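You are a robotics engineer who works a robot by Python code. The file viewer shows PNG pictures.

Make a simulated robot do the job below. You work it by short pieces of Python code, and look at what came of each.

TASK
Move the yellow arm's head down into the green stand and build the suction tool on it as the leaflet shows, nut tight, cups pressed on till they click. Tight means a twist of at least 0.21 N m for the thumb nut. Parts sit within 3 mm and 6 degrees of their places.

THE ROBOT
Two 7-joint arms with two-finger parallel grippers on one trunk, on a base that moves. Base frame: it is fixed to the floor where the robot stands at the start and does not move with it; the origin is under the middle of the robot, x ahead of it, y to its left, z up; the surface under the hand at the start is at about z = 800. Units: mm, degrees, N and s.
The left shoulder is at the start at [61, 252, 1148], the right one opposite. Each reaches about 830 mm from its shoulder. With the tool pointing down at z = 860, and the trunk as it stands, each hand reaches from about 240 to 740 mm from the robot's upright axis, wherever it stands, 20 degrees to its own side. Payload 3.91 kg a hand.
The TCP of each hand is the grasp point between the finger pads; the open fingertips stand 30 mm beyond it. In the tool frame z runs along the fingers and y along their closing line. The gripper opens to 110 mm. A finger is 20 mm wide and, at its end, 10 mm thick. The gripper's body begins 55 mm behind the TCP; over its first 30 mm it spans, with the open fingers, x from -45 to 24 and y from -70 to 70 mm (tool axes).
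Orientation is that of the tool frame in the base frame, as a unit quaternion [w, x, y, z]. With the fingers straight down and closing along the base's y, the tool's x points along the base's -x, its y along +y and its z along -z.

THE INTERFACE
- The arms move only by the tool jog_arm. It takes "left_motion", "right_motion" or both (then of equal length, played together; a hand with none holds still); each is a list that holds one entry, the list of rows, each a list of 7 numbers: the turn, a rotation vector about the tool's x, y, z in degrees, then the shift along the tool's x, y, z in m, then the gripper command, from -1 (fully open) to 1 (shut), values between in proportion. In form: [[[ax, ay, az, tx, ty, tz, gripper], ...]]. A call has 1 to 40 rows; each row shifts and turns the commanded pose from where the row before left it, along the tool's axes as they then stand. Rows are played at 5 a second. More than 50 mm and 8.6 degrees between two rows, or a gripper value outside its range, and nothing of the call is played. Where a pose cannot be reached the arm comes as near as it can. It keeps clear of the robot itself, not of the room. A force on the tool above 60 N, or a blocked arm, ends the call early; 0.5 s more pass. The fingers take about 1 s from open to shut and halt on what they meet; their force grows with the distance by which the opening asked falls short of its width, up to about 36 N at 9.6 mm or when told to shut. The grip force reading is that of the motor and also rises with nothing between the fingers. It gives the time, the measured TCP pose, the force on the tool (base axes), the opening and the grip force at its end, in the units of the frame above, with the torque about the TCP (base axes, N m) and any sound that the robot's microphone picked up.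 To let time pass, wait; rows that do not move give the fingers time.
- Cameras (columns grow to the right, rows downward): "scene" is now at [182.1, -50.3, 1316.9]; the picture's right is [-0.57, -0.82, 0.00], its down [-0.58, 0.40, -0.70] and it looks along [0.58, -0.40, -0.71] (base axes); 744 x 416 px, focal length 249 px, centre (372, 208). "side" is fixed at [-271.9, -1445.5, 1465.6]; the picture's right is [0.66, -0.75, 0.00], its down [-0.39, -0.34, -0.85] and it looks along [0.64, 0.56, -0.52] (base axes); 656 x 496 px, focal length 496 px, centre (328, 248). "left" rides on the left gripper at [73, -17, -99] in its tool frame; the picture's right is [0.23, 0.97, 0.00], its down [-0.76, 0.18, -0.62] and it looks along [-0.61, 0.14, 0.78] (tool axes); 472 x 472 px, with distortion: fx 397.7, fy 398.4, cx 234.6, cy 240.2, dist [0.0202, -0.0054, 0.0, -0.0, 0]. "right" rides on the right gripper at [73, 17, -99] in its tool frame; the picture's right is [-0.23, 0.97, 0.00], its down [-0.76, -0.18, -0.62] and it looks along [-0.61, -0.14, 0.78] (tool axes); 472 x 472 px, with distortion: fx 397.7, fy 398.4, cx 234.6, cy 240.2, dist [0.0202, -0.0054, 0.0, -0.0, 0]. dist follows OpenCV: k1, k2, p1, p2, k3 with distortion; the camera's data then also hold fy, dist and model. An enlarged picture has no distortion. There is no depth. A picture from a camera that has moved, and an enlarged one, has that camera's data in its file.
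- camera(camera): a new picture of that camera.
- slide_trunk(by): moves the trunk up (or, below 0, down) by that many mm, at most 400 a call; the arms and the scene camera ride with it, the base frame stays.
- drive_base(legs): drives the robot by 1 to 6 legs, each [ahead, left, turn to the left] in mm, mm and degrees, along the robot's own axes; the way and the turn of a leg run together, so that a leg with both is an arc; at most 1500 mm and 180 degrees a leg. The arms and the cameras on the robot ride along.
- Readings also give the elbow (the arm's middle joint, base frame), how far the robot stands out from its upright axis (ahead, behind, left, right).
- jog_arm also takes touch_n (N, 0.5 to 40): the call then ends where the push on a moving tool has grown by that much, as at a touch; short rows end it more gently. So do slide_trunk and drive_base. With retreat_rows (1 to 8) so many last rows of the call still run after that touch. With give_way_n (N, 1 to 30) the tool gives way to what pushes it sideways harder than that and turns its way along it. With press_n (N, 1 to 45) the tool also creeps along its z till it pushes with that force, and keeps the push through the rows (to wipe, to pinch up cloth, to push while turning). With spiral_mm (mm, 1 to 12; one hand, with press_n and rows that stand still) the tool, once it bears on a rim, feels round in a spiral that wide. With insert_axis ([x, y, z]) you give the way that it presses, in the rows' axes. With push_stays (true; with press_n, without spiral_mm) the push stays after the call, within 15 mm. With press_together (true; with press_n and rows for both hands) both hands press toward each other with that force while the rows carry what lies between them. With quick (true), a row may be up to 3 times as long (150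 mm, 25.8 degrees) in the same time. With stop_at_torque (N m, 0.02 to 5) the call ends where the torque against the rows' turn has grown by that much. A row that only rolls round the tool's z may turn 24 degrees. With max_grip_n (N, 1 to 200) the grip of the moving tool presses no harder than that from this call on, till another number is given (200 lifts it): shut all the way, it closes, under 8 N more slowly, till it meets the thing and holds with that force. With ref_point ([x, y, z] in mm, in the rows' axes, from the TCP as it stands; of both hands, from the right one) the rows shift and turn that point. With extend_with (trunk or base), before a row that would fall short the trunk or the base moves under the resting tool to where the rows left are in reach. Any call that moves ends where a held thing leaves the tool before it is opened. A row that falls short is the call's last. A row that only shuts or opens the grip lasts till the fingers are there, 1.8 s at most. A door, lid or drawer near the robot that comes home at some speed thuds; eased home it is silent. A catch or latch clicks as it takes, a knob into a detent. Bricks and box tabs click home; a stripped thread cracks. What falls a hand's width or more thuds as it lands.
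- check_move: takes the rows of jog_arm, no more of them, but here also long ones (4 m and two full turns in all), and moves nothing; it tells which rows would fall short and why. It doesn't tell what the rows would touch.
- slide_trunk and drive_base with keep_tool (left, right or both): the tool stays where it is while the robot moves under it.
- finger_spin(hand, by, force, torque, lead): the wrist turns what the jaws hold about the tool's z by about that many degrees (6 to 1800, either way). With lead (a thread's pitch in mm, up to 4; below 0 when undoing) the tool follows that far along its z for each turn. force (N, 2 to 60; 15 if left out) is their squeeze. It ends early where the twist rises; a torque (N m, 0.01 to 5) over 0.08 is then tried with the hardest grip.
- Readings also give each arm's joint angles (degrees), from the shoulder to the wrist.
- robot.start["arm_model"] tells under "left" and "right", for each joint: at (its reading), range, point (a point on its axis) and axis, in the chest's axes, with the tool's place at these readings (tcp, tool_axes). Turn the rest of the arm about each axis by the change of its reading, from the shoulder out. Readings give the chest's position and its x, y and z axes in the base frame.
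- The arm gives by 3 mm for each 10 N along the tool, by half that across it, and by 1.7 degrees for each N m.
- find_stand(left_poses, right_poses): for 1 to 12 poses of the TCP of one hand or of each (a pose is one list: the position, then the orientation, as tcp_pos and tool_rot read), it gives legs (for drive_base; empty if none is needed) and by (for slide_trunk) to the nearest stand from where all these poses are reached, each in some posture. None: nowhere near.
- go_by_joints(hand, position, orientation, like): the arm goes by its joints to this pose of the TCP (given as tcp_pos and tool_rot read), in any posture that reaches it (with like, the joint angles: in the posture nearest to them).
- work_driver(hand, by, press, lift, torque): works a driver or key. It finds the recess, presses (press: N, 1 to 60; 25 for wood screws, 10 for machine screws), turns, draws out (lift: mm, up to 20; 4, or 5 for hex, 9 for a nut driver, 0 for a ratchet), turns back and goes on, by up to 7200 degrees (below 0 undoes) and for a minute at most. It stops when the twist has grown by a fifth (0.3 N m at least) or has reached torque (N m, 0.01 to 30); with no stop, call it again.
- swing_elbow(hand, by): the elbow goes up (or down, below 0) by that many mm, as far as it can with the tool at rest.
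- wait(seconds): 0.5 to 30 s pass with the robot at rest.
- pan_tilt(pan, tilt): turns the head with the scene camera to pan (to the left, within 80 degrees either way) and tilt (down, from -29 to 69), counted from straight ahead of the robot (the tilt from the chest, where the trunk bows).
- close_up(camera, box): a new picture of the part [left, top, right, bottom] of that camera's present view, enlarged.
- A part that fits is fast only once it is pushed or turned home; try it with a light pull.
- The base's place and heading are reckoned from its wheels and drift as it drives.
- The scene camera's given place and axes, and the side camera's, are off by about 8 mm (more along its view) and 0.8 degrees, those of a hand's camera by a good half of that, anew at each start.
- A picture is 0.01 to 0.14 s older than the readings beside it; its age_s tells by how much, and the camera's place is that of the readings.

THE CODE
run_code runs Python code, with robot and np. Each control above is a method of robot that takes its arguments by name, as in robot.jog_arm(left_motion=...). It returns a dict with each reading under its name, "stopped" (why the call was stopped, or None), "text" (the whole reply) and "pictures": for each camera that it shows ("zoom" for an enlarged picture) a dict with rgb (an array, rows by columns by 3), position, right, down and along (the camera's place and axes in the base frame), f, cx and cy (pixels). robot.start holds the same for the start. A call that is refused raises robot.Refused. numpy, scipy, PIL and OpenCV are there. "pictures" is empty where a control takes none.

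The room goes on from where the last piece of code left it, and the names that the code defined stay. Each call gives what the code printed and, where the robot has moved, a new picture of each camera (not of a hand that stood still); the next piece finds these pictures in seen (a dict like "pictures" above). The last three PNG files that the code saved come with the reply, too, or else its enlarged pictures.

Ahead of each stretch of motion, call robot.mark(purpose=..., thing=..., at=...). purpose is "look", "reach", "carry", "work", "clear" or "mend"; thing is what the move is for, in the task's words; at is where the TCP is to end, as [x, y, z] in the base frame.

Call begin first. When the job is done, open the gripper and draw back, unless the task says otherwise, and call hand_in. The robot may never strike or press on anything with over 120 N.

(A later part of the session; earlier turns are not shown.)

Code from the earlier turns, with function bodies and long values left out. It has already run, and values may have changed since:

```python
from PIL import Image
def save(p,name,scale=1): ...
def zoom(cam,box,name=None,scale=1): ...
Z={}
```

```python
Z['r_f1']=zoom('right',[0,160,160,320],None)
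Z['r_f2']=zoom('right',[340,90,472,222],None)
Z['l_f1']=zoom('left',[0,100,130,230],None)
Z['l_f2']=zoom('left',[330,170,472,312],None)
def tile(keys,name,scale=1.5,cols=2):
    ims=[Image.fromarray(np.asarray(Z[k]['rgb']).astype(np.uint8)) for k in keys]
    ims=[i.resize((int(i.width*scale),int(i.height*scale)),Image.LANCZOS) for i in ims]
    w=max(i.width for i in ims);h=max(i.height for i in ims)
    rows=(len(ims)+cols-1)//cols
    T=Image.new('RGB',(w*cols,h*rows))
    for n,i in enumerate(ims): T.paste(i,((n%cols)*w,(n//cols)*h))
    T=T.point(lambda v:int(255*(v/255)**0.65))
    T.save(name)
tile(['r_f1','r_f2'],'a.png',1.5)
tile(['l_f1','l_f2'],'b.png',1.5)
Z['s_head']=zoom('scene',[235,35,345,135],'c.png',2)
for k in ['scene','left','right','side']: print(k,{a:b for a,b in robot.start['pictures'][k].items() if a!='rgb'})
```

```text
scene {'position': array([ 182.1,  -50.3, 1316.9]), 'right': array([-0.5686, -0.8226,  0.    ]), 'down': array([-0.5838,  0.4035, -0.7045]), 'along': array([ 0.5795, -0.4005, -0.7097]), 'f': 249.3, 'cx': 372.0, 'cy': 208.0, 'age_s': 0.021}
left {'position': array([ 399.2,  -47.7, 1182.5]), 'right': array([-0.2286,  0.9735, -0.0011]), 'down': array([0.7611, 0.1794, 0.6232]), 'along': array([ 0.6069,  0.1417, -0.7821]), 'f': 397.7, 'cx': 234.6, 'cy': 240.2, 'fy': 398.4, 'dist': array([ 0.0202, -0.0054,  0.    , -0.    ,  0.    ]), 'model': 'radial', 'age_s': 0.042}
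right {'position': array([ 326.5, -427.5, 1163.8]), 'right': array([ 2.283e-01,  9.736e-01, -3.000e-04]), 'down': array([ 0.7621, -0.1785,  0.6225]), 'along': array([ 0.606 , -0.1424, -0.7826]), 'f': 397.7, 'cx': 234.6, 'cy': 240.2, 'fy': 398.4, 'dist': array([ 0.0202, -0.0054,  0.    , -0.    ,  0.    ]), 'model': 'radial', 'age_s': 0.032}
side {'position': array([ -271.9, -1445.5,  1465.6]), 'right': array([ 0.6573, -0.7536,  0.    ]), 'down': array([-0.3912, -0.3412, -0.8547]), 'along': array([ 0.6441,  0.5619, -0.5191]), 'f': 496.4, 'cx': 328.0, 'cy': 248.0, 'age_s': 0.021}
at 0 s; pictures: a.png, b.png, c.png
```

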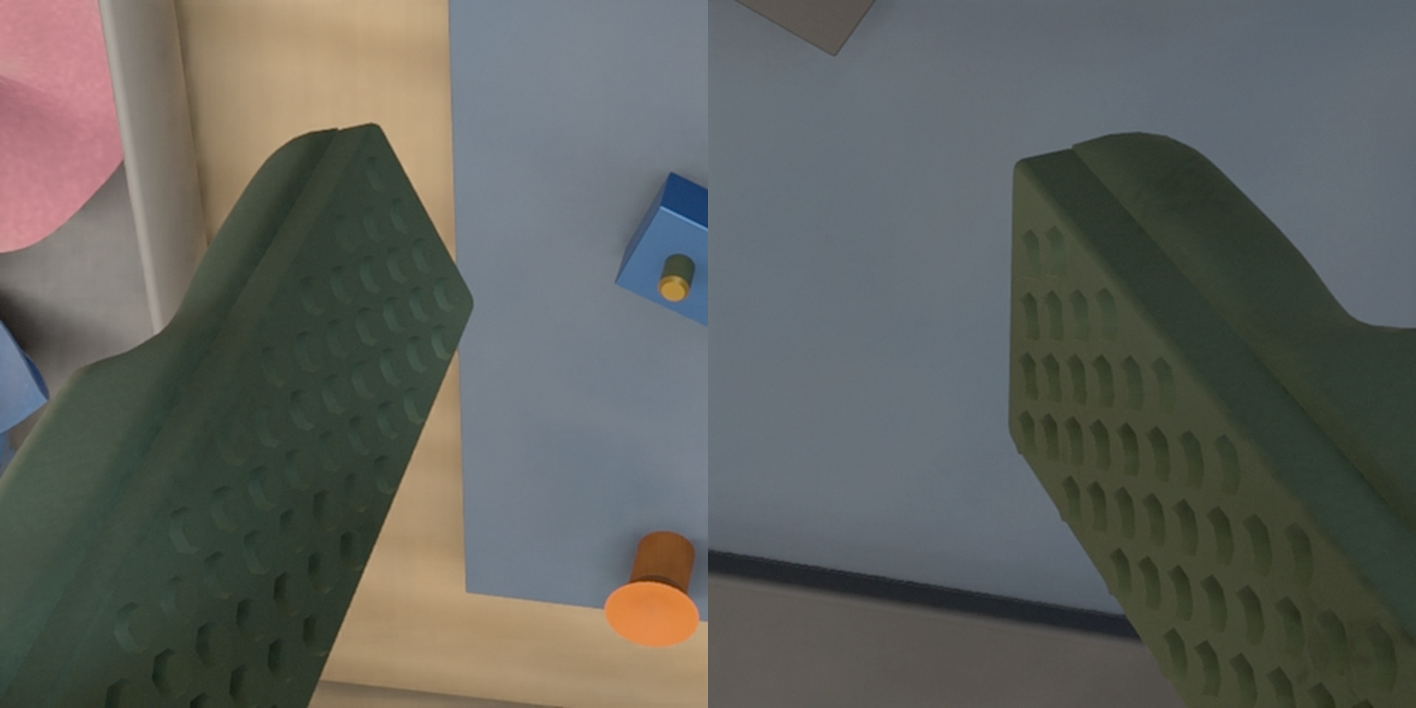

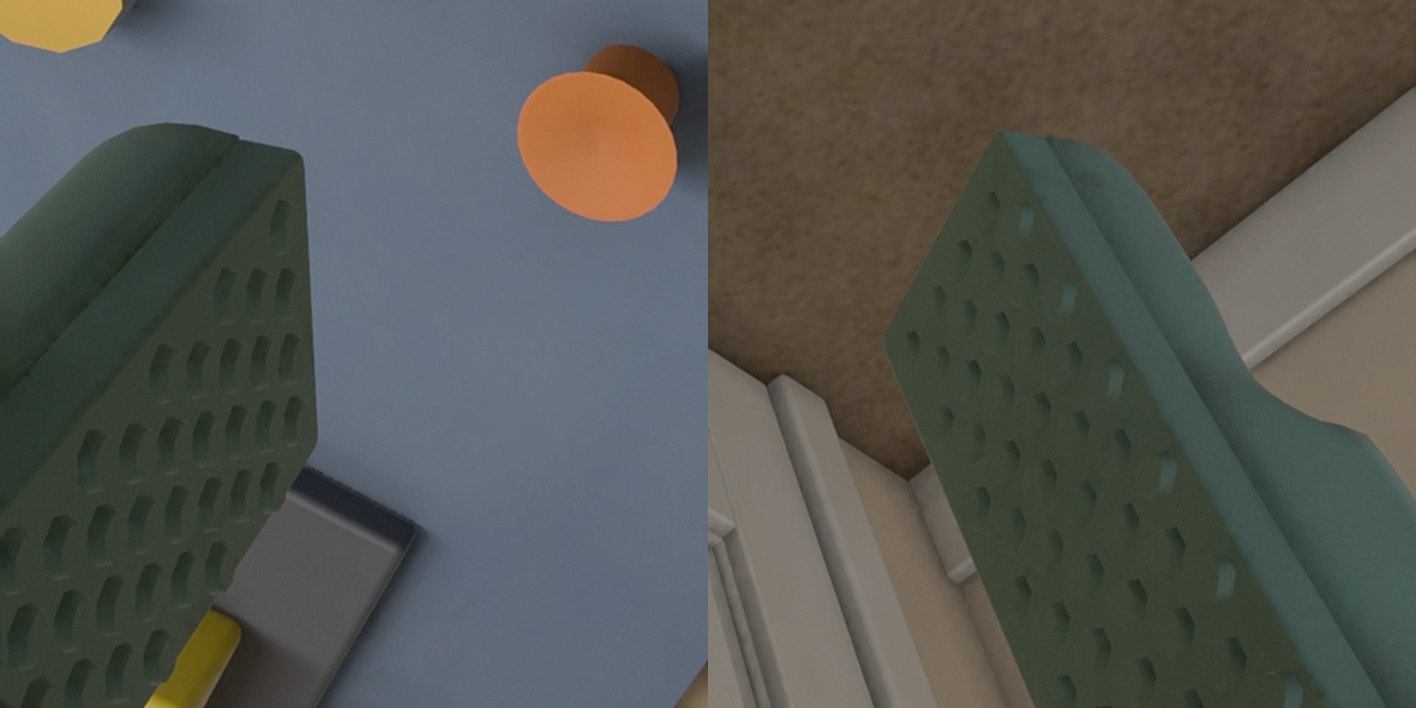

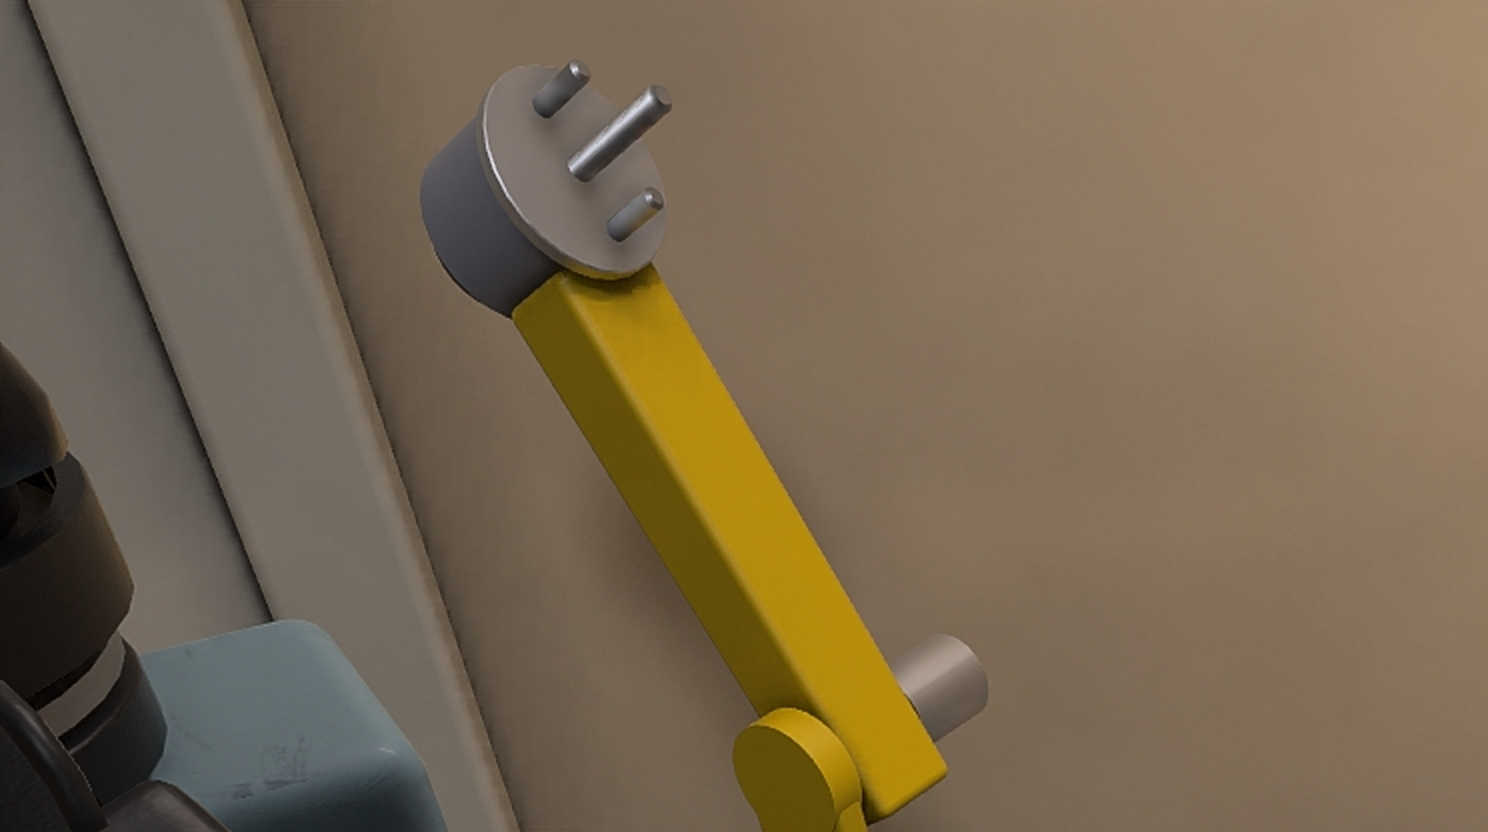

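```python
from scipy.spatial.transform import Rotation as Rot
from scipy.optimize import least_squares
np.set_printoptions(precision=2,suppress=True,linewidth=160)
def q2R(q): return Rot.from_quat([q[1],q[2],q[3],q[0]]).as_matrix()
def R2q(R):
    x,y,z,w=Rot.from_matrix(R).as_quat(); return [w,x,y,z]
CAMS=['scene','side','left','right']
CAL={c:np.zeros(6) for c in CAMS}
def campose(p,cam,cal=None):
    c=(cal or CAL)[cam]
    R=np.array([p['right'],p['down'],p['along']],float).T
    u,s,vt=np.linalg.svd(R);R=u@vt
    return np.array(p['position'])+R@c[:3], R@Rot.from_rotvec(np.radians(c[3:])).as_matrix()
def proj(p,cam,X,cal=None):
    o,R=campose(p,cam,cal); x=(np.asarray(X,float)-o)@R
    return np.stack([p['f']*x[...,0]/x[...,2]+p['cx'],p['f']*x[...,1]/x[...,2]+p['cy']],-1)
def ray(p,cam,uv):
    o,R=campose(p,cam); d=R@np.array([(uv[0]-p['cx'])/p['f'],(uv[1]-p['cy'])/p['f'],1]); return o,d/np.linalg.norm(d)
def camof(k): return {'s':'scene','d':'side','l':'left','r':'right'}[k[0]]
def onz(k,uv,z,sc=1):
    o,d=ray(Z[k],camof(k),np.array(uv)/sc); return o+d*(z-o[2])/d[2]
def tri(lst):
    A=np.zeros((3,3));b=np.zeros(3);rs=[]
    for k,sc,uv in lst:
        o,d=ray(Z[k],camof(k),np.array(uv)/sc);M=np.eye(3)-np.outer(d,d);A+=M;b+=M@o;rs.append((o,M))
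    X=np.linalg.solve(A,b); return X,[round(float(np.linalg.norm(M@(X-o))),2) for o,M in rs]
OBS=[]
def add(k,sc,sig=1.0,**pts):
    for n,uv in pts.items(): OBS.append((k,n,np.array(uv,float)/sc,sig))
add('s_parts',2,matFL=(116,780),matFR=(1395,560),matBR=(1078,96),plFL=(270,428),plFR=(932,336),plBR=(849,158),plBL=(268,226),spM=(900.5,544),spN=(901,570),spF=(900,519),barM=(1015,219),barL=(988,216),barR=(1041.5,223),nut=(480,512.5),cup1=(277,586),cup2=(1014,96.5))
add('d_parts',2,matFR=(281,943),matBR=(1267,719),matBL=(775,228),plFL=(395,316),plFR=(618,618),plBR=(984,545),spM=(254,613.5),spN=(215.5,616),spF=(292.5,611),barL=(859.5,625),barM=(858.5,642.5),nut=(271.5,404.5),cup1=(155,327),cup2=(1136,609),stand=(740,139))
add('r_all',2.5,matBR=(49,906),plFR=(535,570),plBR=(454,893),spN=(882,155),spM=(848,206),spF=(814.5,255.5),barR=(260,708),barM=(296,725),barL=(332,742),cup2=(178.5,922))
add('l_all',2.5,matFL=(858,254),matBL=(267,1085),plFL=(314,632),plBL=(125,954),nut=(41.5,207.5),cup1=(453,340))
add('d_arm',2,matFL=(147,763),studtip=(578,75),pinAtip=(595.5,61.5),pinBtip=(589,116.5))
add('s_head',2,studtip=(661,97),pinAtip=(580,70),pinBtip=(654,198))
add('s_arm',2,stand=(1194,464))
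FING=[('r_f1',(1,-1),(378,122)),('r_f1',(-1,-1),(475,304)),('r_f2',(1,1),(306,162)),('r_f2',(-1,1),(300,434)),
      ('l_f1',(1,-1),(303,151)),('l_f1',(-1,-1),(318,444)),('l_f2',(1,1),(292,129)),('l_f2',(-1,1),(174,345))]
S=robot.start
EXTRA=[]
def bundle(verbose=True):
    global CAL,P
    names=sorted({o[1] for o in OBS})
    x0=np.concatenate([CAL[c] for c in CAMS]+[[10,30,55]]+[tri([(k,1,uv) for k,n,uv,s in OBS if n==nm])[0] for nm in names])
    def un(x): return {c:x[6*i:6*i+6] for i,c in enumerate(CAMS)},x[24:27],{n:x[27+3*i:30+3*i] for i,n in enumerate(names)}
    def res(x):
        cal,fg,P=un(x); r=[]
        for k,n,uv,s in OBS: r+=list((proj(Z[k],camof(k),P[n],cal)-uv)/(0.6*s))
        for k,(sx,sy),uv in FING:
            h=camof(k); X=np.array(S[h+'_tcp_pos'])+q2R(S[h+'_tool_rot'])@np.array([sx*fg[0],sy*fg[2],fg[1]])
            r+=list((proj(Z[k],h,X,cal)-np.array(uv)/1.5)/2.0)
        for c in CAMS:
            f=1 if c in('scene','side') else .55
            r+=list(cal[c]/(f*np.array([5,5,8,.5,.5,.5])))
        r+=list((fg-[10,30,55])/[.7,.7,.3])
        for grp in (['matFL','matFR','matBR','matBL'],['plFL','plFR','plBR','plBL'],['spM','spN','spF'],['barM','barL','barR'],['cup1','cup2']):
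            z=np.array([P[g][2] for g in grp]); r+=list((z-z.mean())/.3)
        for e in EXTRA: r+=list(e(P,cal))
        return np.array(r)
    s=least_squares(res,x0); CAL,fg,P=un(s.x)
    cov=np.linalg.inv(s.jac.T@s.jac); sd=np.sqrt(np.diag(cov))
    if verbose:
        print('cost',2*s.cost,len(s.fun)-len(s.x),fg)
        for i,c in enumerate(CAMS): print(c,CAL[c],sd[6*i:6*i+6])
        for i,n in enumerate(names): print(n,P[n],sd[27+3*i:30+3*i])
        print([(o[0],o[1],s.fun[2*i:2*i+2].round(1)) for i,o in enumerate(OBS) if np.abs(s.fun[2*i:2*i+2]).max()>1.5])
        print(s.fun[2*len(OBS):2*len(OBS)+16])
bundle()
```

```text
cost 43.85296568545874 79 [ 9.67 29.48 55.27]
scene [-3.66  1.7   9.58 -0.76  0.67  0.02] [1.7  1.84 1.36 0.14 0.14 0.1 ]
side [ 1.52  2.76  0.75  0.12 -0.05 -0.28] [3.32 2.31 4.29 0.08 0.13 0.08]
left [ 4.15 -3.03 11.8  -0.06 -0.03  0.26] [0.5  0.57 0.88 0.16 0.17 0.09]
right [-0.2   0.79  3.77 -0.2   0.12  0.24] [0.59 0.6  0.92 0.16 0.2  0.1 ]
barL [ 581.52 -527.88  826.93] [1.15 1.11 1.57]
barM [ 571.43 -537.78  826.96] [1.13 1.12 1.57]
barR [ 561.37 -547.31  826.95] [1.18 1.19 1.6 ]
cup1 [ 564.67 -116.83  835.97] [1.01 0.73 1.54]
cup2 [ 645.67 -607.34  835.92] [1.35 1.36 1.54]
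matBL [ 865.95 -176.26  810.05] [2.22 1.16 1.65]
matBR [ 648.55 -668.71  810.62] [1.41 1.56 1.61]
matFL [534.93 -32.15 810.52] [0.99 0.87 1.62]
matFR [ 319.7  -526.42  810.18] [0.89 1.22 1.61]
nut [ 557.64 -205.79  828.53] [1.   0.77 1.55]
pinAtip [ 754.2  -212.56 1183.69] [1.61 1.07 1.35]
pinBtip [ 741.85 -218.91 1159.41] [1.56 1.05 1.34]
plBL [ 798.4  -212.59  820.61] [2.   1.08 1.61]
plBR [ 669.9  -505.38  820.54] [1.4  1.16 1.59]
plFL [ 662.12 -153.12  820.73] [1.35 0.84 1.59]
plFR [ 534.2  -446.85  820.46] [1.01 0.91 1.58]
spF [ 454.46 -355.8   822.74] [0.81 0.77 1.57]
spM [ 443.73 -346.72  822.75] [0.79 0.76 1.57]
spN [ 433.09 -337.8   822.75] [0.77 0.76 1.56]
stand [ 619.55 -435.78  981.37] [1.21 1.09 1.38]
studtip [ 733.24 -223.1  1181.1 ] [1.54 1.06 1.34]
[]
[-0.17 -0.39  0.34 -0.54 -0.13 -0.09  0.01  0.72 -0.03  0.05  0.12  0.03 -0.05  0.38  0.06 -0.48]
at 0 s; pictures: none, as the robot has not moved
```

```python
def zs(key,box,name,scale=2,g=0.7):
    Z[key]=zoom(camof(key),box)
    if name: show(key,name,scale,g)
from PIL import ImageDraw
def show(key,name,scale=2,g=0.7,lines=(),pts=()):
    im=Image.fromarray(np.asarray(Z[key]['rgb']).astype(np.uint8))
    im=im.resize((int(im.width*scale),int(im.height*scale)),Image.LANCZOS).point(lambda v:int(255*(v/255)**g))
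    d=ImageDraw.Draw(im)
    for L in lines:
        uv=proj(Z[key],camof(key),np.array(L))*scale; d.line([tuple(u) for u in uv],fill=(255,0,255),width=1)
    for X in pts:
        u,v=proj(Z[key],camof(key),np.array(X))*scale; d.line([u-6,v,u+6,v],fill=(0,255,255)); d.line([u,v-6,u,v+6],fill=(0,255,255))
    im.save(name)
zs('s_base',[275,145,375,210],'a.png')
zs('d_base',[215,130,295,190],'b.png')
zs('d_fore',[205,50,295,122],'c.png')
```

```text
at 0 s; pictures: a.png, b.png, c.png
```

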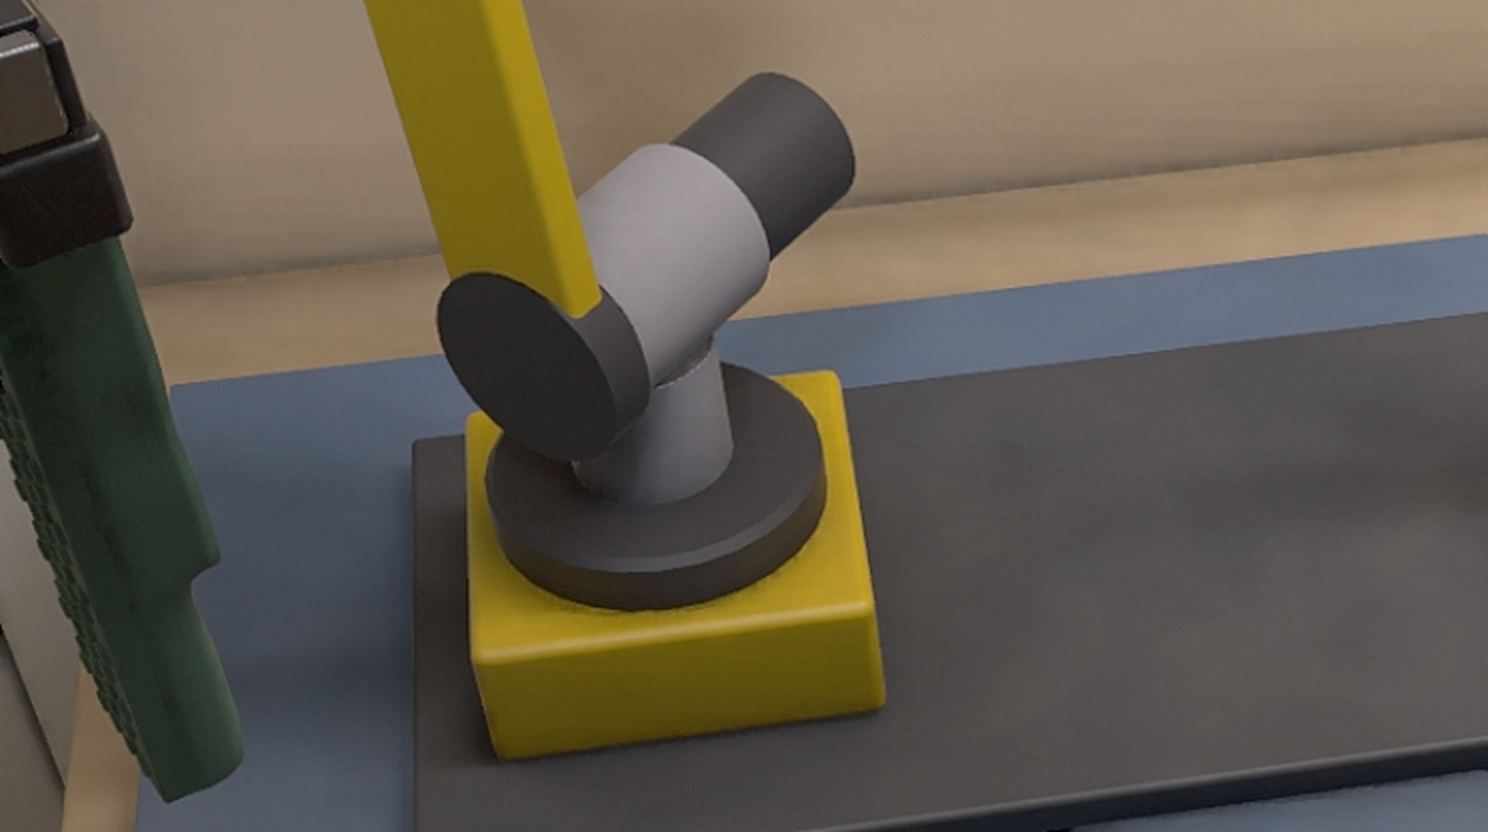

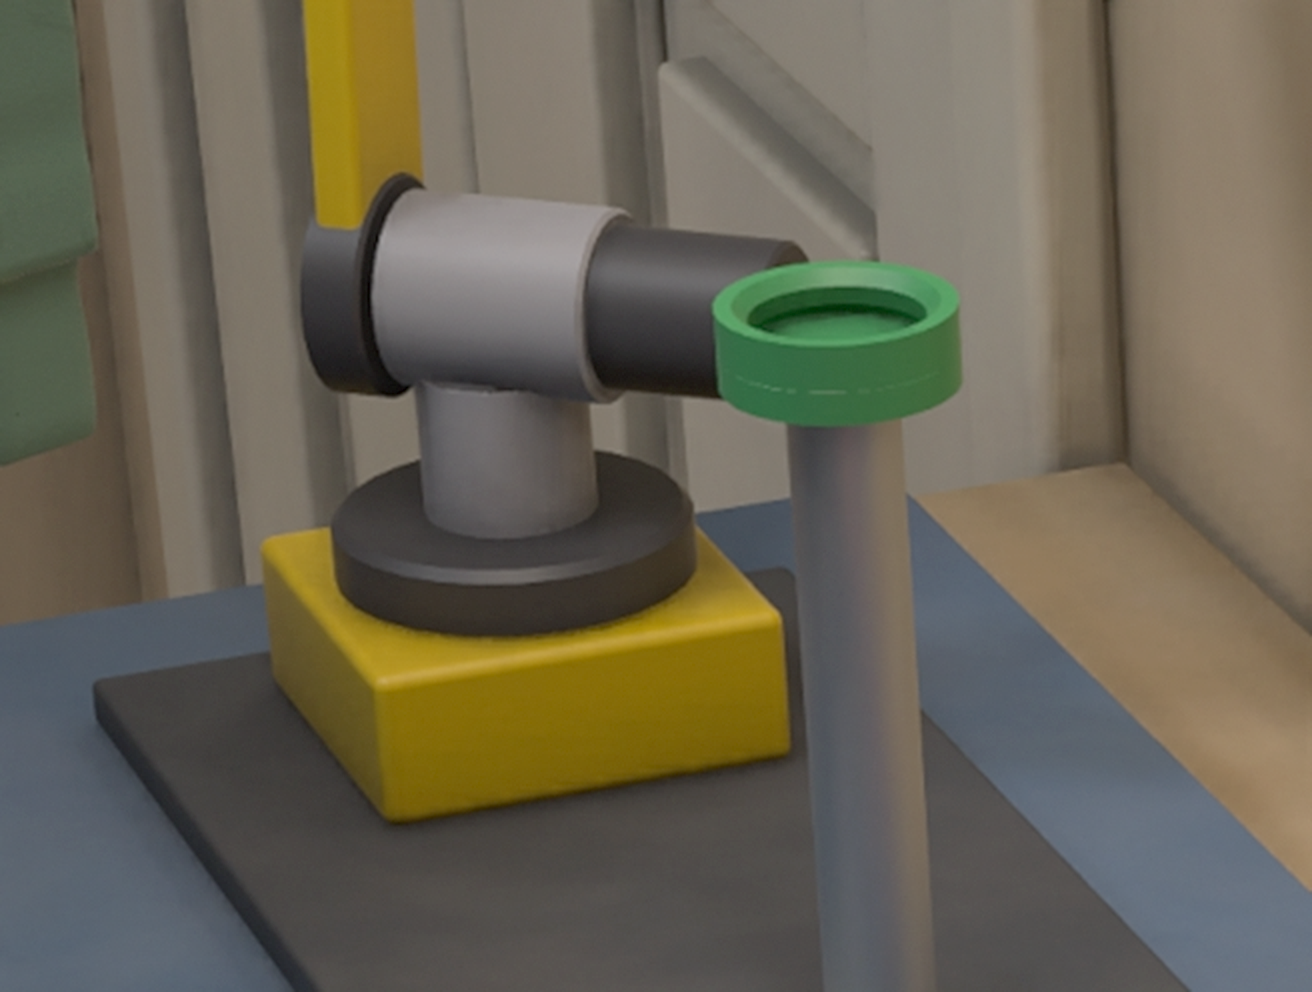

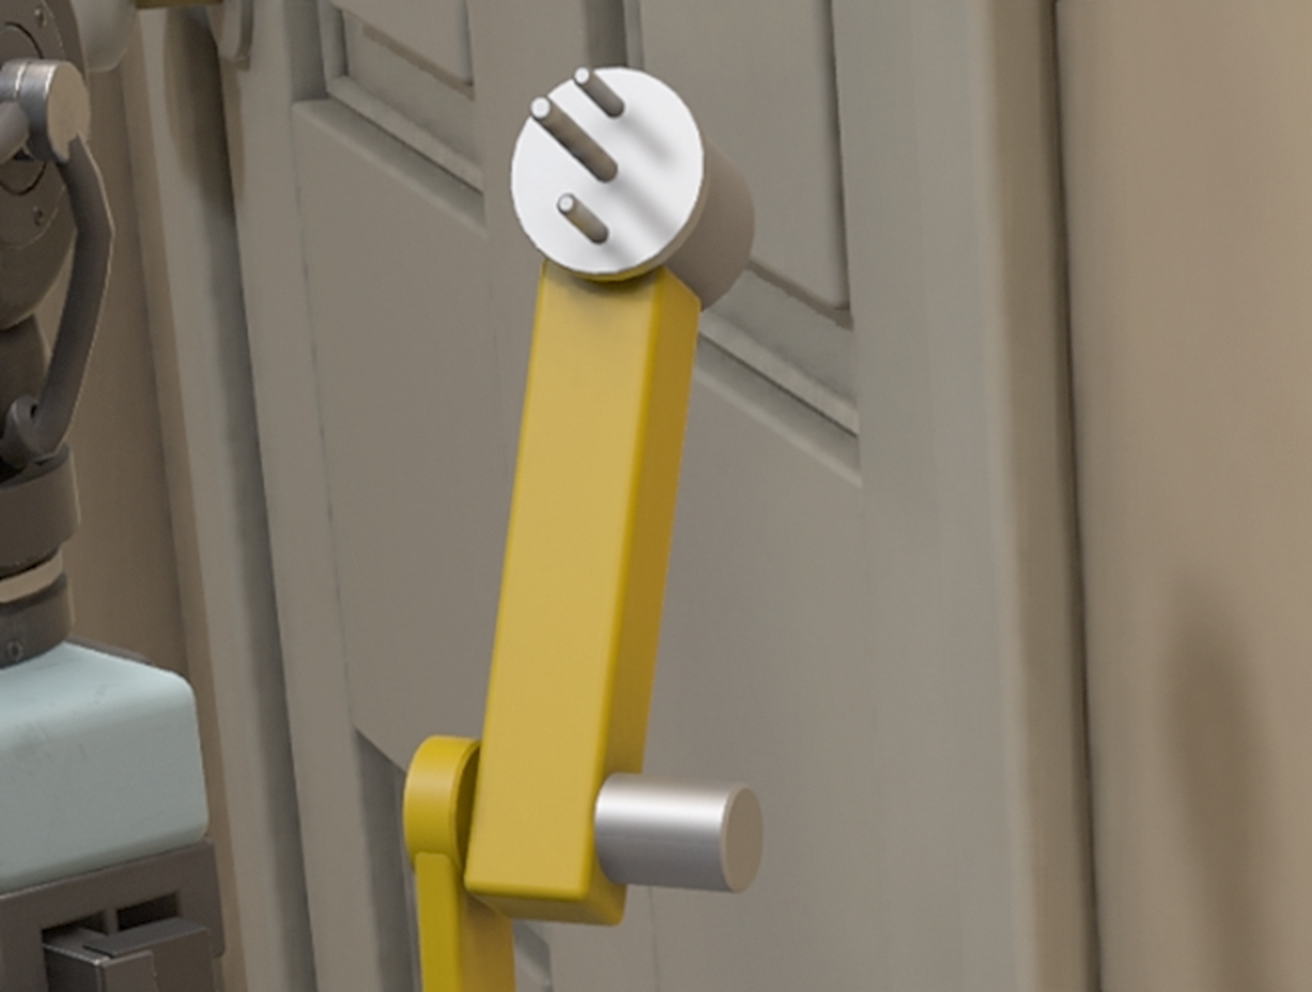

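```python
for n,a,b in [('FR',(869,606),(380,686)),('FL',(474,660),(262,543)),('BR',(838,371),(781,615))]:
    print(n,tri([('s_base',2,a),('d_base',2,b)]))
for n,a,b in [('fl',(579,170),(606,170)),('A',(543,106),(614,107)),('B',(617,230),(598,233)),('st',(661,97),(540,107)),('At',(580,70),(582,75)),('Bt',(654,198),(565,203)),('c1',(947,768),(585,895)),('c2',(892,811),(465,886))]:
    print(n,tri([('s_head',2,a),('d_fore',2,b)]))
def frames(m):
    ps=np.radians(m['yaw']);f=np.array([np.cos(ps),np.sin(ps),0]);up=np.array([0,0,1.]);l=np.cross(up,f)
    Sx=np.array([m['x0'],m['y0'],m['zs']])
    a=np.radians(m['a1']);u1=np.cos(a)*f+np.sin(a)*up
    E=Sx+m['L1']*u1
    b=np.radians(m['a2']);u2=np.cos(b)*f+np.sin(b)*up;n2=np.cross(u2,l)
    H=E+m['L2']*u2
    return dict(f=f,l=l,S=Sx,E=E,H=H,u1=u1,n1=np.cross(u1,l),u2=u2,n2=n2,up=up)
def circ(c,n,r,N=60):
    n=np.array(n,float);n/=np.linalg.norm(n);a=np.cross(n,[1,0.3,0.1]);a/=np.linalg.norm(a);b=np.cross(n,a)
    t=np.linspace(0,2*np.pi,N);return np.array(c)+r*(np.outer(np.cos(t),a)+np.outer(np.sin(t),b))
def dcurve(k,L,uv):
    p=proj(Z[k],camof(k),L);a=p[:-1];b=p[1:];d=b-a;uv=np.array(uv,float)
    t=np.clip(((uv-a)*d).sum(1)/(d*d).sum(1),0,1);e=a+d*t[:,None]-uv;n=np.linalg.norm(e,axis=1);i=n.argmin()
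    return n[i]*np.sign(d[i,0]*e[i,1]-d[i,1]*e[i,0])
m0=dict(x0=708,y0=-234,zs=915,yaw=32,a1=90,L1=130,a2=60,L2=130,hf=20,ps=14,st=33,pl=17,w=13,h=14,bk=15,mo=45,mr=12,do=38,dr=22,er=16,eo=30,fr=21,zd=868,rd=39,rc=19)
def mres(m):
    F=frames(m);r=[];H,E,Sx,u2,n2,l=F['H'],F['E'],F['S'],F['u2'],F['n2'],F['l']
    def pt(k,X,uv,w=1): r.extend((proj(Z[k],camof(k),X)-np.array(uv)/2)*w)
    def cv(k,L,uvs): 
        for uv in uvs: r.append(dcurve(k,np.array(L),np.array(uv)/2))
    Fl=H+m['hf']*n2
    for X,a,b in [(Fl,(579,170),(606,170)),(Fl+m['ps']*u2,(543,106),(614,107)),(Fl-m['ps']*u2,(617,230),(598,233)),(Fl+m['st']*n2,(661,97),(540,107)),(Fl+m['ps']*u2+m['pl']*n2,(580,70),(582,75)),(Fl-m['ps']*u2+m['pl']*n2,(654,198),(565,203)),
       (E-m['bk']*u2+m['h']*n2-m['w']*l,(947,768),(585,895)),(E-m['bk']*u2+m['h']*n2+m['w']*l,(892,811),(465,886))]:
        pt('s_head',X,a);pt('d_fore',X,b)
    def edge(sl,sn): return [E-30*u2+sl*m['w']*l+sn*m['h']*n2,H+sl*m['w']*l+sn*m['h']*n2]
    cv('s_head',edge(1,-1),[(513,318),(757,714)]);cv('s_head',edge(-1,1),[(655,266),(890,668)]);cv('s_head',edge(1,1),[(566,277),(740,565)])
    cv('d_fore',edge(1,1),[(542,265),(481,738)]);cv('d_fore',edge(-1,1),[(661,280),(605,760)]);cv('d_fore',edge(-1,-1),[(700,310),(642,770)])
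    pt('d_fore',E-m['mo']*l,(743,839))
    cv('d_fore',circ(E-m['mo']*l,l,m['mr']),[(746,785),(738,893),(763,832),(721,845)])
    cv('s_head',circ(E-m['mo']*l,l,m['mr']),[(945,634),(973,650),(988,688)])
    cv('s_head',circ(E+m['eo']*l,l,m['er']),[(733,755),(760,723),(800,742),(828,790),(750,808)])
    cv('d_fore',circ(E+m['eo']*l,l,m['er']),[(404,810),(410,768),(412,855)])
    cv('s_base',circ(Sx+m['do']*l,l,m['dr']),[(437,325),(480,273),(570,316),(615,410),(575,460),(485,415)])
    cv('d_base',circ(Sx+m['do']*l,l,m['dr']),[(301,290),(308,232),(315,367)])
    c=np.array([m['x0'],m['y0'],m['zd']])
    cv('s_base',circ(c,[0,0,1],m['rc']),[(650,502),(733,450),(700,488),(590,487)])
    cv('d_base',circ(c,[0,0,1],m['rc']),[(510,537),(425,508),(598,503),(560,530),(460,532)])
    cv('s_base',circ(c-[0,0,1.5],[0,0,1],m['rd']),[(486,482),(650,570),(822,450),(770,378)])
    cv('d_base',circ(c-[0,0,1.5],[0,0,1],m['rd']),[(331,522),(694,510),(510,583)])
    return np.array(r)
ks=list(m0)
s=least_squares(lambda x:mres(dict(zip(ks,x))),[m0[k] for k in ks]);M=dict(zip(ks,s.x))
print({k:round(float(v),1) for k,v in M.items()},np.sqrt((s.fun**2).mean()))
print(np.sqrt(np.diag(np.linalg.inv(s.jac.T@s.jac))))
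F=frames(M);print(F)
print('stand',onz('d_base',(837,304),981,2),tri([('d_base',2,(837,304)),('s_arm',2,(1194,464))]))
d=P['stand'][:2]-[M['x0'],M['y0']];print(np.linalg.norm(d),np.degrees(np.arctan2(d[1],d[0])))
```

```text
FR (array([ 652.62, -258.29,  852.52]), [0.24, 0.24])
FL (array([ 684.82, -182.93,  852.58]), [0.01, 0.01])
BR (array([ 726.61, -291.45,  853.24]), [0.47, 0.47])
fl (array([ 761.99, -208.86, 1162.41]), [0.04, 0.04])
A (array([ 768.09, -205.99, 1174.63]), [0.06, 0.06])
B (array([ 755.36, -212.42, 1150.53]), [0.04, 0.04])
st (array([ 733.1 , -223.05, 1181.21]), [0.06, 0.06])
At (array([ 754.21, -212.56, 1183.79]), [0.08, 0.08])
Bt (array([ 741.41, -218.78, 1159.63]), [0.03, 0.03])
c1 (array([ 703.76, -252.11, 1021.58]), [0.13, 0.13])
c2 (array([ 688.89, -228.74, 1022.43]), [0.29, 0.29])
{'x0': 705.6, 'y0': -236.6, 'zs': 912.4, 'yaw': 26.8, 'a1': 85.2, 'L1': 119.5, 'a2': 60.0, 'L2': 139.8, 'hf': 20.1, 'ps': 14.0, 'st': 37.1, 'pl': 18.1, 'w': 13.9, 'h': 12.6, 'bk': 18.3, 'mo': 43.8, 'mr': 11.9, 'do': 30.3, 'dr': 22.0, 'er': 17.1, 'eo': 30.1, 'fr': 31192.8, 'zd': 868.2, 'rd': 35.8, 'rc': 16.7} 1.169490207186899
Traceback (most recent call last):
  File "code10", line 50, in <module>
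    print(np.sqrt(np.diag(np.linalg.inv(s.jac.T@s.jac))))
                          ~~~~~~~~~~~~~^^^^^^^^^^^^^^^
numpy.linalg.LinAlgError: Singular matrix
at 0 s; pictures: none, as the robot has not moved
```

```python
F=frames(M);print(F)
print('stand',onz('d_base',(837,304),981,2),tri([('d_base',2,(837,304)),('s_arm',2,(1194,464))]))
d=P['stand'][:2]-[M['x0'],M['y0']];print(np.linalg.norm(d),np.degrees(np.arctan2(d[1],d[0])))
print(s.fun.round(1))
T0=np.array([M['x0'],M['y0'],0]);U=np.array([*d,0])/np.linalg.norm(d);V=np.cross([0,0,1],U)
def uv(X): X=np.array(X)-T0; return np.array([X@U,X@V,X[2]])
print('table back',uv(onz('d_base',(1128,463),800,2)),uv(onz('s_base',(1400,145),800,2)),uv(onz('s_base',(200,278),800,2)))
print('table front',uv(onz('s_parts',(700,730),800,2)),uv(onz('l_all',(977,212),800,2.5)))
print('robot',uv([0,0,0]))
H,n2=F['H'],F['n2']
L=[circ(H+20*n2,n2,21),circ(H+17*n2,n2,21),circ(H-20*n2,n2,20),circ(H+17*n2,n2,20),circ(H-30*n2,n2,13)]
show('s_head','a.png',2,lines=L);show('d_fore','b.png',2,lines=L)
zs('d_legs',[0,150,300,496],'c.png',1.6)
```

```text
{'f': array([0.89, 0.45, 0.  ]), 'l': array([-0.45,  0.89,  0.  ]), 'S': array([ 705.65, -236.59,  912.44]), 'E': array([ 714.66, -232.05, 1031.48]), 'H': array([ 777.06, -200.59, 1152.55]), 'u1': array([0.08, 0.04, 1.  ]), 'n1': array([-0.89, -0.45,  0.08]), 'u2': array([0.45, 0.23, 0.87]), 'n2': array([-0.77, -0.39,  0.5 ]), 'up': array([0., 0., 1.])}
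stand [ 619.75 -435.58  981.  ] (array([ 619.62, -435.85,  981.26]), [0.17, 0.17])
216.99808257405456 -113.37700897958237
[-0.7 -0.1 -1.5 -0.3 -1.3  0.4 -1.6 -0.4 -1.6  0.5 -1.4 -0.2 -0.1  0.2 -0.7  0.4 -0.2  0.2 -1.1  0.4 -0.2  0.3 -0.4  0.3  2.9 -0.4  0.9  0.  -1.1  0.3  2.9
 -0.2  0.7  1.7  2.2  2.1 -0.   0.2  2.4  3.9  0.7 -0.8  2.1  2.8 -0.4 -0.6 -0.9  0.5  0.5  0.5  0.1 -0.5  0.4  0.1 -0.9 -0.8  1.7 -0.9  0.2  0.4 -1.6  0.
  0.5 -1.7  1.1 -0.1 -1.1 -0.  -0.3 -0.2  1.4 -1.3  0.8  1.9  0.1 -0.  -1.8 -0.6  0.9  1.3 -0.1 -0.8  0.3  1.3 -1.5 -1.4]
table back [-139.46  181.69  800.  ] [205.26 179.37 800.  ] [-117.4   180.58  800.  ]
table front [ 105.02 -254.76  800.  ] [-138.63 -259.23  800.  ]
robot [  62.82 -741.6     0.  ]
at 0 s; pictures: a.png, b.png, c.png
```

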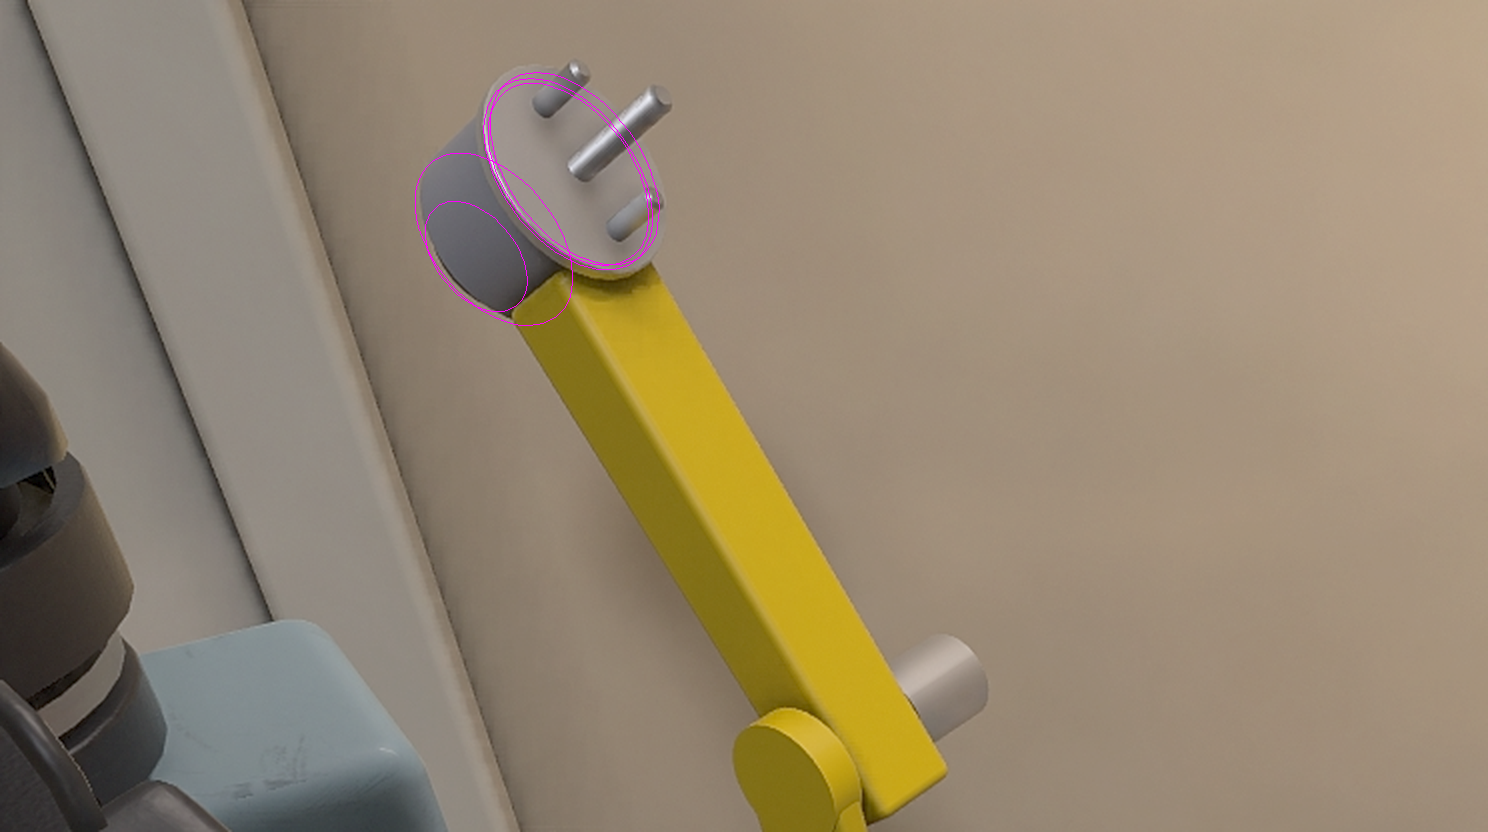

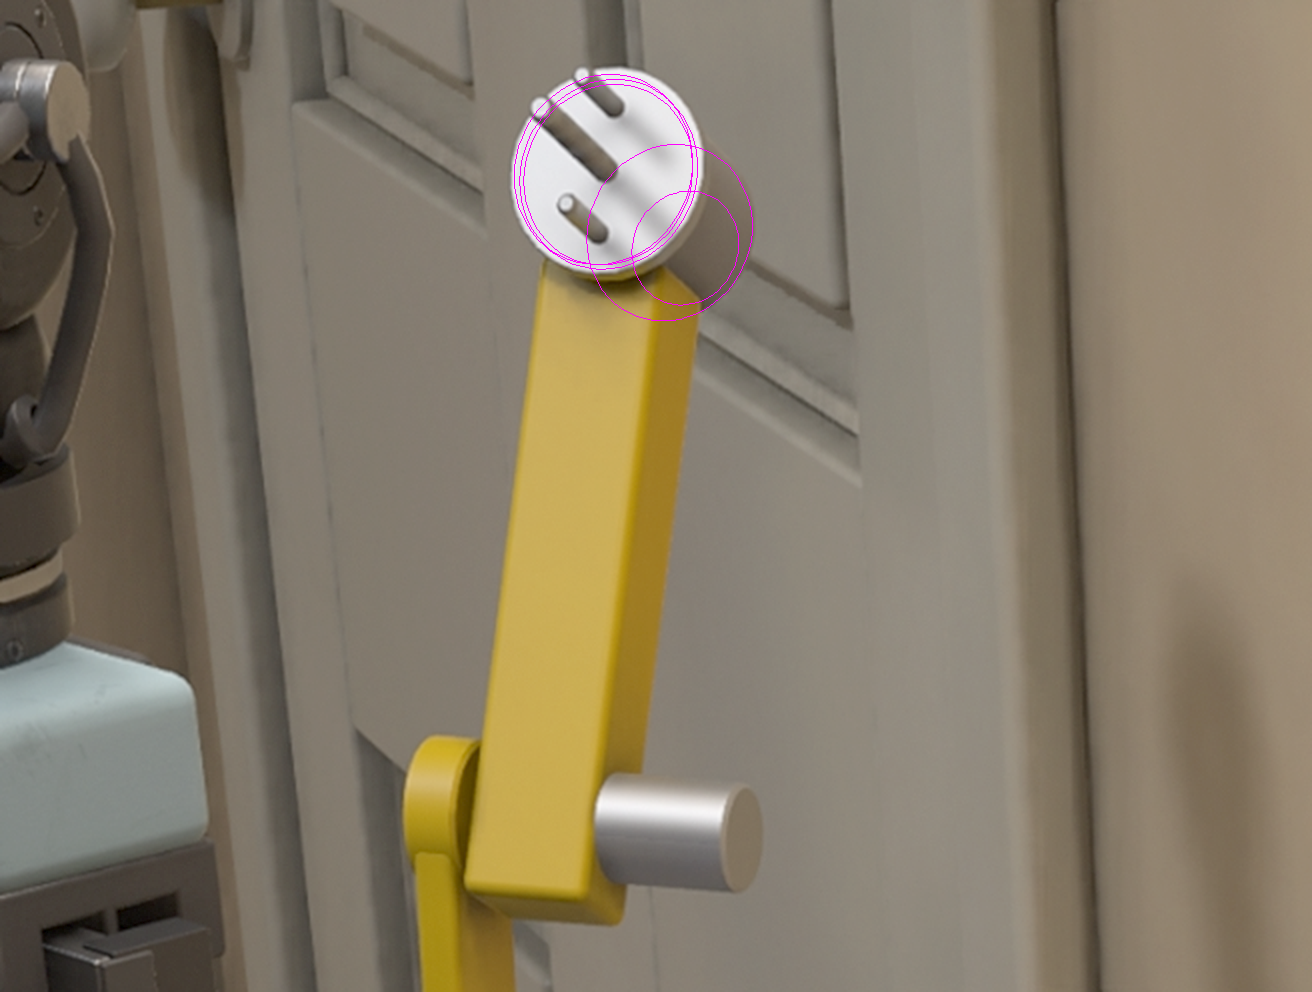

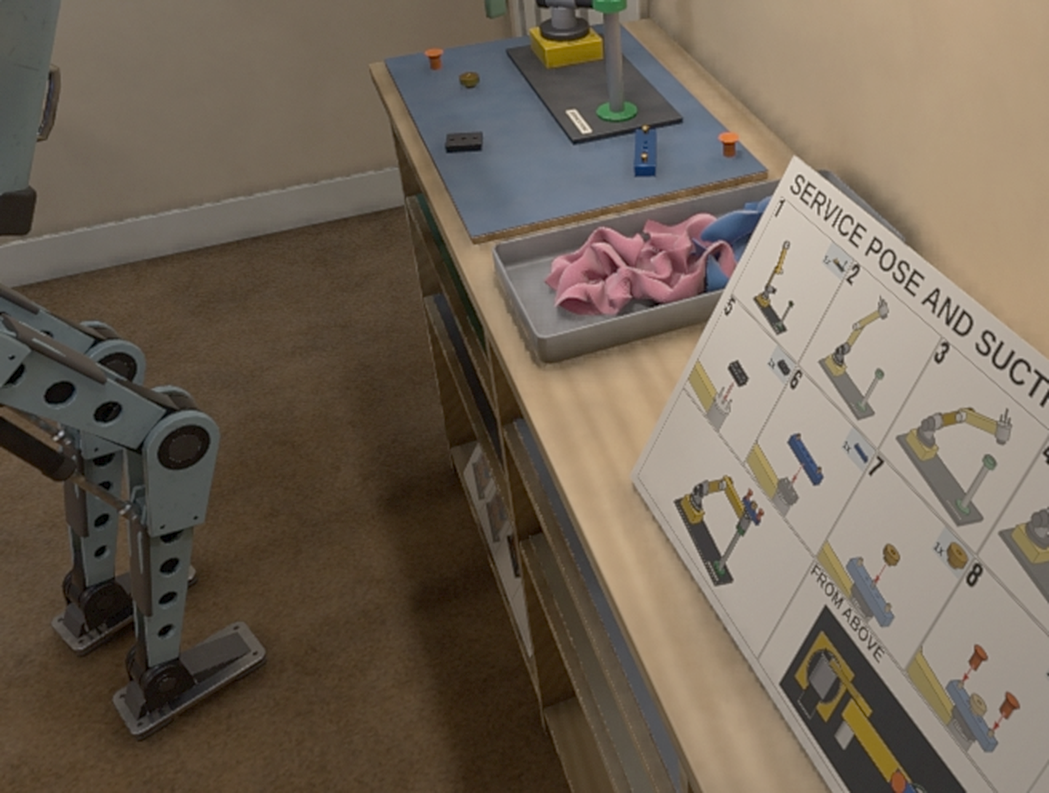

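```python
AM=robot.start['arm_model']
def fk(h,q,allp=False):
    a=AM[h];R=np.eye(3);t=np.zeros(3);pts=[]
    for i in range(7):
        p=np.array(a['point'][i]);ax=np.array(a['axis'][i]);ax=ax/np.linalg.norm(ax)
        pts.append(R@p+t)
        Ri=Rot.from_rotvec(ax*np.radians(q[i]-a['at'][i])).as_matrix()
        t=R@(p-Ri@p)+t;R=R@Ri
    out=(R@np.array(a['tcp'])+t,R@np.array(a['tool_axes']).T)
    return out+(pts,) if allp else out
def ik(h,p,Rt,chest,q0):
    cp,cR=chest;pl=cR.T@(p-cp);Rl=cR.T@Rt;rg=np.array(AM[h]['range']);mid=rg.mean(1);hw=(rg[:,1]-rg[:,0])/2
    def r(q):
        a,B=fk(h,q);return np.concatenate([a-pl,200*Rot.from_matrix(B@Rl.T).as_rotvec(),1.0*((q-mid)/hw)**3,0.003*(q-q0)])
    s=least_squares(r,np.clip(q0,rg[:,0]+.1,rg[:,1]-.1),bounds=(rg[:,0],rg[:,1]),max_nfev=40);return s.x,np.linalg.norm(s.fun[:6])
def Rdown(head):
    a=np.radians(head);x=np.array([np.cos(a),np.sin(a),0]);z=np.array([0,0,-1.]);return np.array([x,np.cross(z,x),z]).T
def headgrip(m,lean=10,back=12,dn=-3):
    F=frames(m);g=np.radians(30+lean);b=np.cos(g)*F['u2']+np.sin(g)*F['n2'];z=-b;y=F['l'];x=np.cross(y,z)
    return F['H']+dn*F['n2']+back*b,np.array([x,y,z]).T
hU=np.degrees(np.arctan2(U[1],U[0]))
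def chest_at(u,v,hd,dz=0):
    Rz=Rot.from_euler('z',hd,degrees=True).as_matrix();o=T0+u*U+v*V
    return o+Rz@(np.array(S['chest position'])+[0,0,dz]),Rz@np.array(S['chest axes']).T
st=P['stand']
RP=[('g0',)+headgrip(M)]+[('y%d'%y,)+headgrip({**M,'yaw':y}) for y in(-30,-75,hU)]+[('sh',)+headgrip({**M,'yaw':hU,'a1':50,'a2':25}),('el',)+headgrip({**M,'yaw':hU,'a1':50,'a2':0}),
 ('sp',P['spM']+[0,0,20],Rdown(140)),('pl',st+[0,0,130],Rdown(66.6)),('bar',P['barM']+[0,0,16],Rdown(44)),('cup2',P['cup2']+[0,0,10],Rdown(130))]
LP=[('nut',P['nut']+[0,0,20],Rdown(140)),('pl',st+[0,0,110],Rdown(120)),('cup1',P['cup1']+[0,0,10],Rdown(120)),('pl',st-35*U+[0,0,110],Rdown(66.6))]
import time;t=time.time()
for (u,v,dz) in [(100,-560,0),(100,-560,90)]:
    print(u,v,dz);ch=chest_at(u,v,hU+90,dz)
    for h,PP in(('right',RP),('left',LP)):
        q=np.array(AM[h]['at'])
        for n,p,R in PP:
            q,e=ik(h,p,R,ch,q);print(' ',h,n,q.round(0),round(e,1))
print(time.time()-t)
print(robot.find_stand(right_poses=[list(p)+R2q(R) for n,p,R in RP],left_poses=[list(p)+R2q(R) for n,p,R in LP])['text'])
```

```text
100 -560 0
  right g0 [-48. 147.  90. 103.  97. -48.  23.] 226.4
  right y-30 [-47. 147.  90.  99.  93. -58.  74.] 199.6
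  right y-75 [-44. 147.  90.  99.  97. -70. 117.] 170.8
  right y-113 [-41. 147.  90. 101. 105. -78. 158.] 154.5
  right sh [-45. 147.  77.  85. 123. -70. 137.] 0.0
  right el [-54. 137.  72.  89. 144. -50. 112.] 0.0
  right sp [-66. 147.  70. 125.  76. -72. 111.] 7.8
  right pl [-47. 147.  90.  91. 104. -91. 149.] 43.5
  right bar [-56. 146.  57.  86.  99. -62. 161.] 0.0
  right cup2 [-66. 147.  72.  66.  96. -68.  59.] 25.6
  left nut [ 111.   25. -104.  111. -100.   77. -108.] 0.0
  left pl [ 131.  -22.  -91.   29.  -77.   99. -165.] 0.0
  left cup1 [ 109.   41. -104.  124. -105.   78. -132.] 0.0
  left pl [ 128.    1.  -85.   78.  -90.   91. -172.] 95.3
100 -560 90
  right g0 [-58. 147.  90. 105.  88. -47.  24.] 220.3
  right y-30 [-56. 147.  90. 101.  84. -57.  76.] 192.0
  right y-75 [-53. 147.  90. 101.  88. -68. 119.] 162.1
  right y-113 [-52. 147.  90. 103.  96. -76. 160.] 145.5
  right sh [-50. 147.  70.  88. 120. -60. 135.] 0.0
  right el [-62. 139.  68.  86. 146. -44. 103.] 0.0
  right sp [-66. 147.  54. 121.  67. -54. 111.] 37.2
  right pl [-57. 147.  90.  93.  96. -87. 150.] 35.1
  right bar [-66. 147.  56.  82.  93. -53. 161.] 14.1
  right cup2 [-66. 147.  57.  69. 101. -49.  60.] 53.8
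  left nut [  99.   23. -106.  104. -111.   73. -111.] 0.0
  left pl [ 122.  -17.  -93.   40.  -83.   92. -159.] 0.0
  left cup1 [  98.   39. -107.  116. -116.   72. -133.] 0.0
  left pl [ 128.    0. -100.   81.  -90.   77. -172.] 86.1
0.8604991436004639
legs: None
by: None
at 0 s; pictures: scene, side
```

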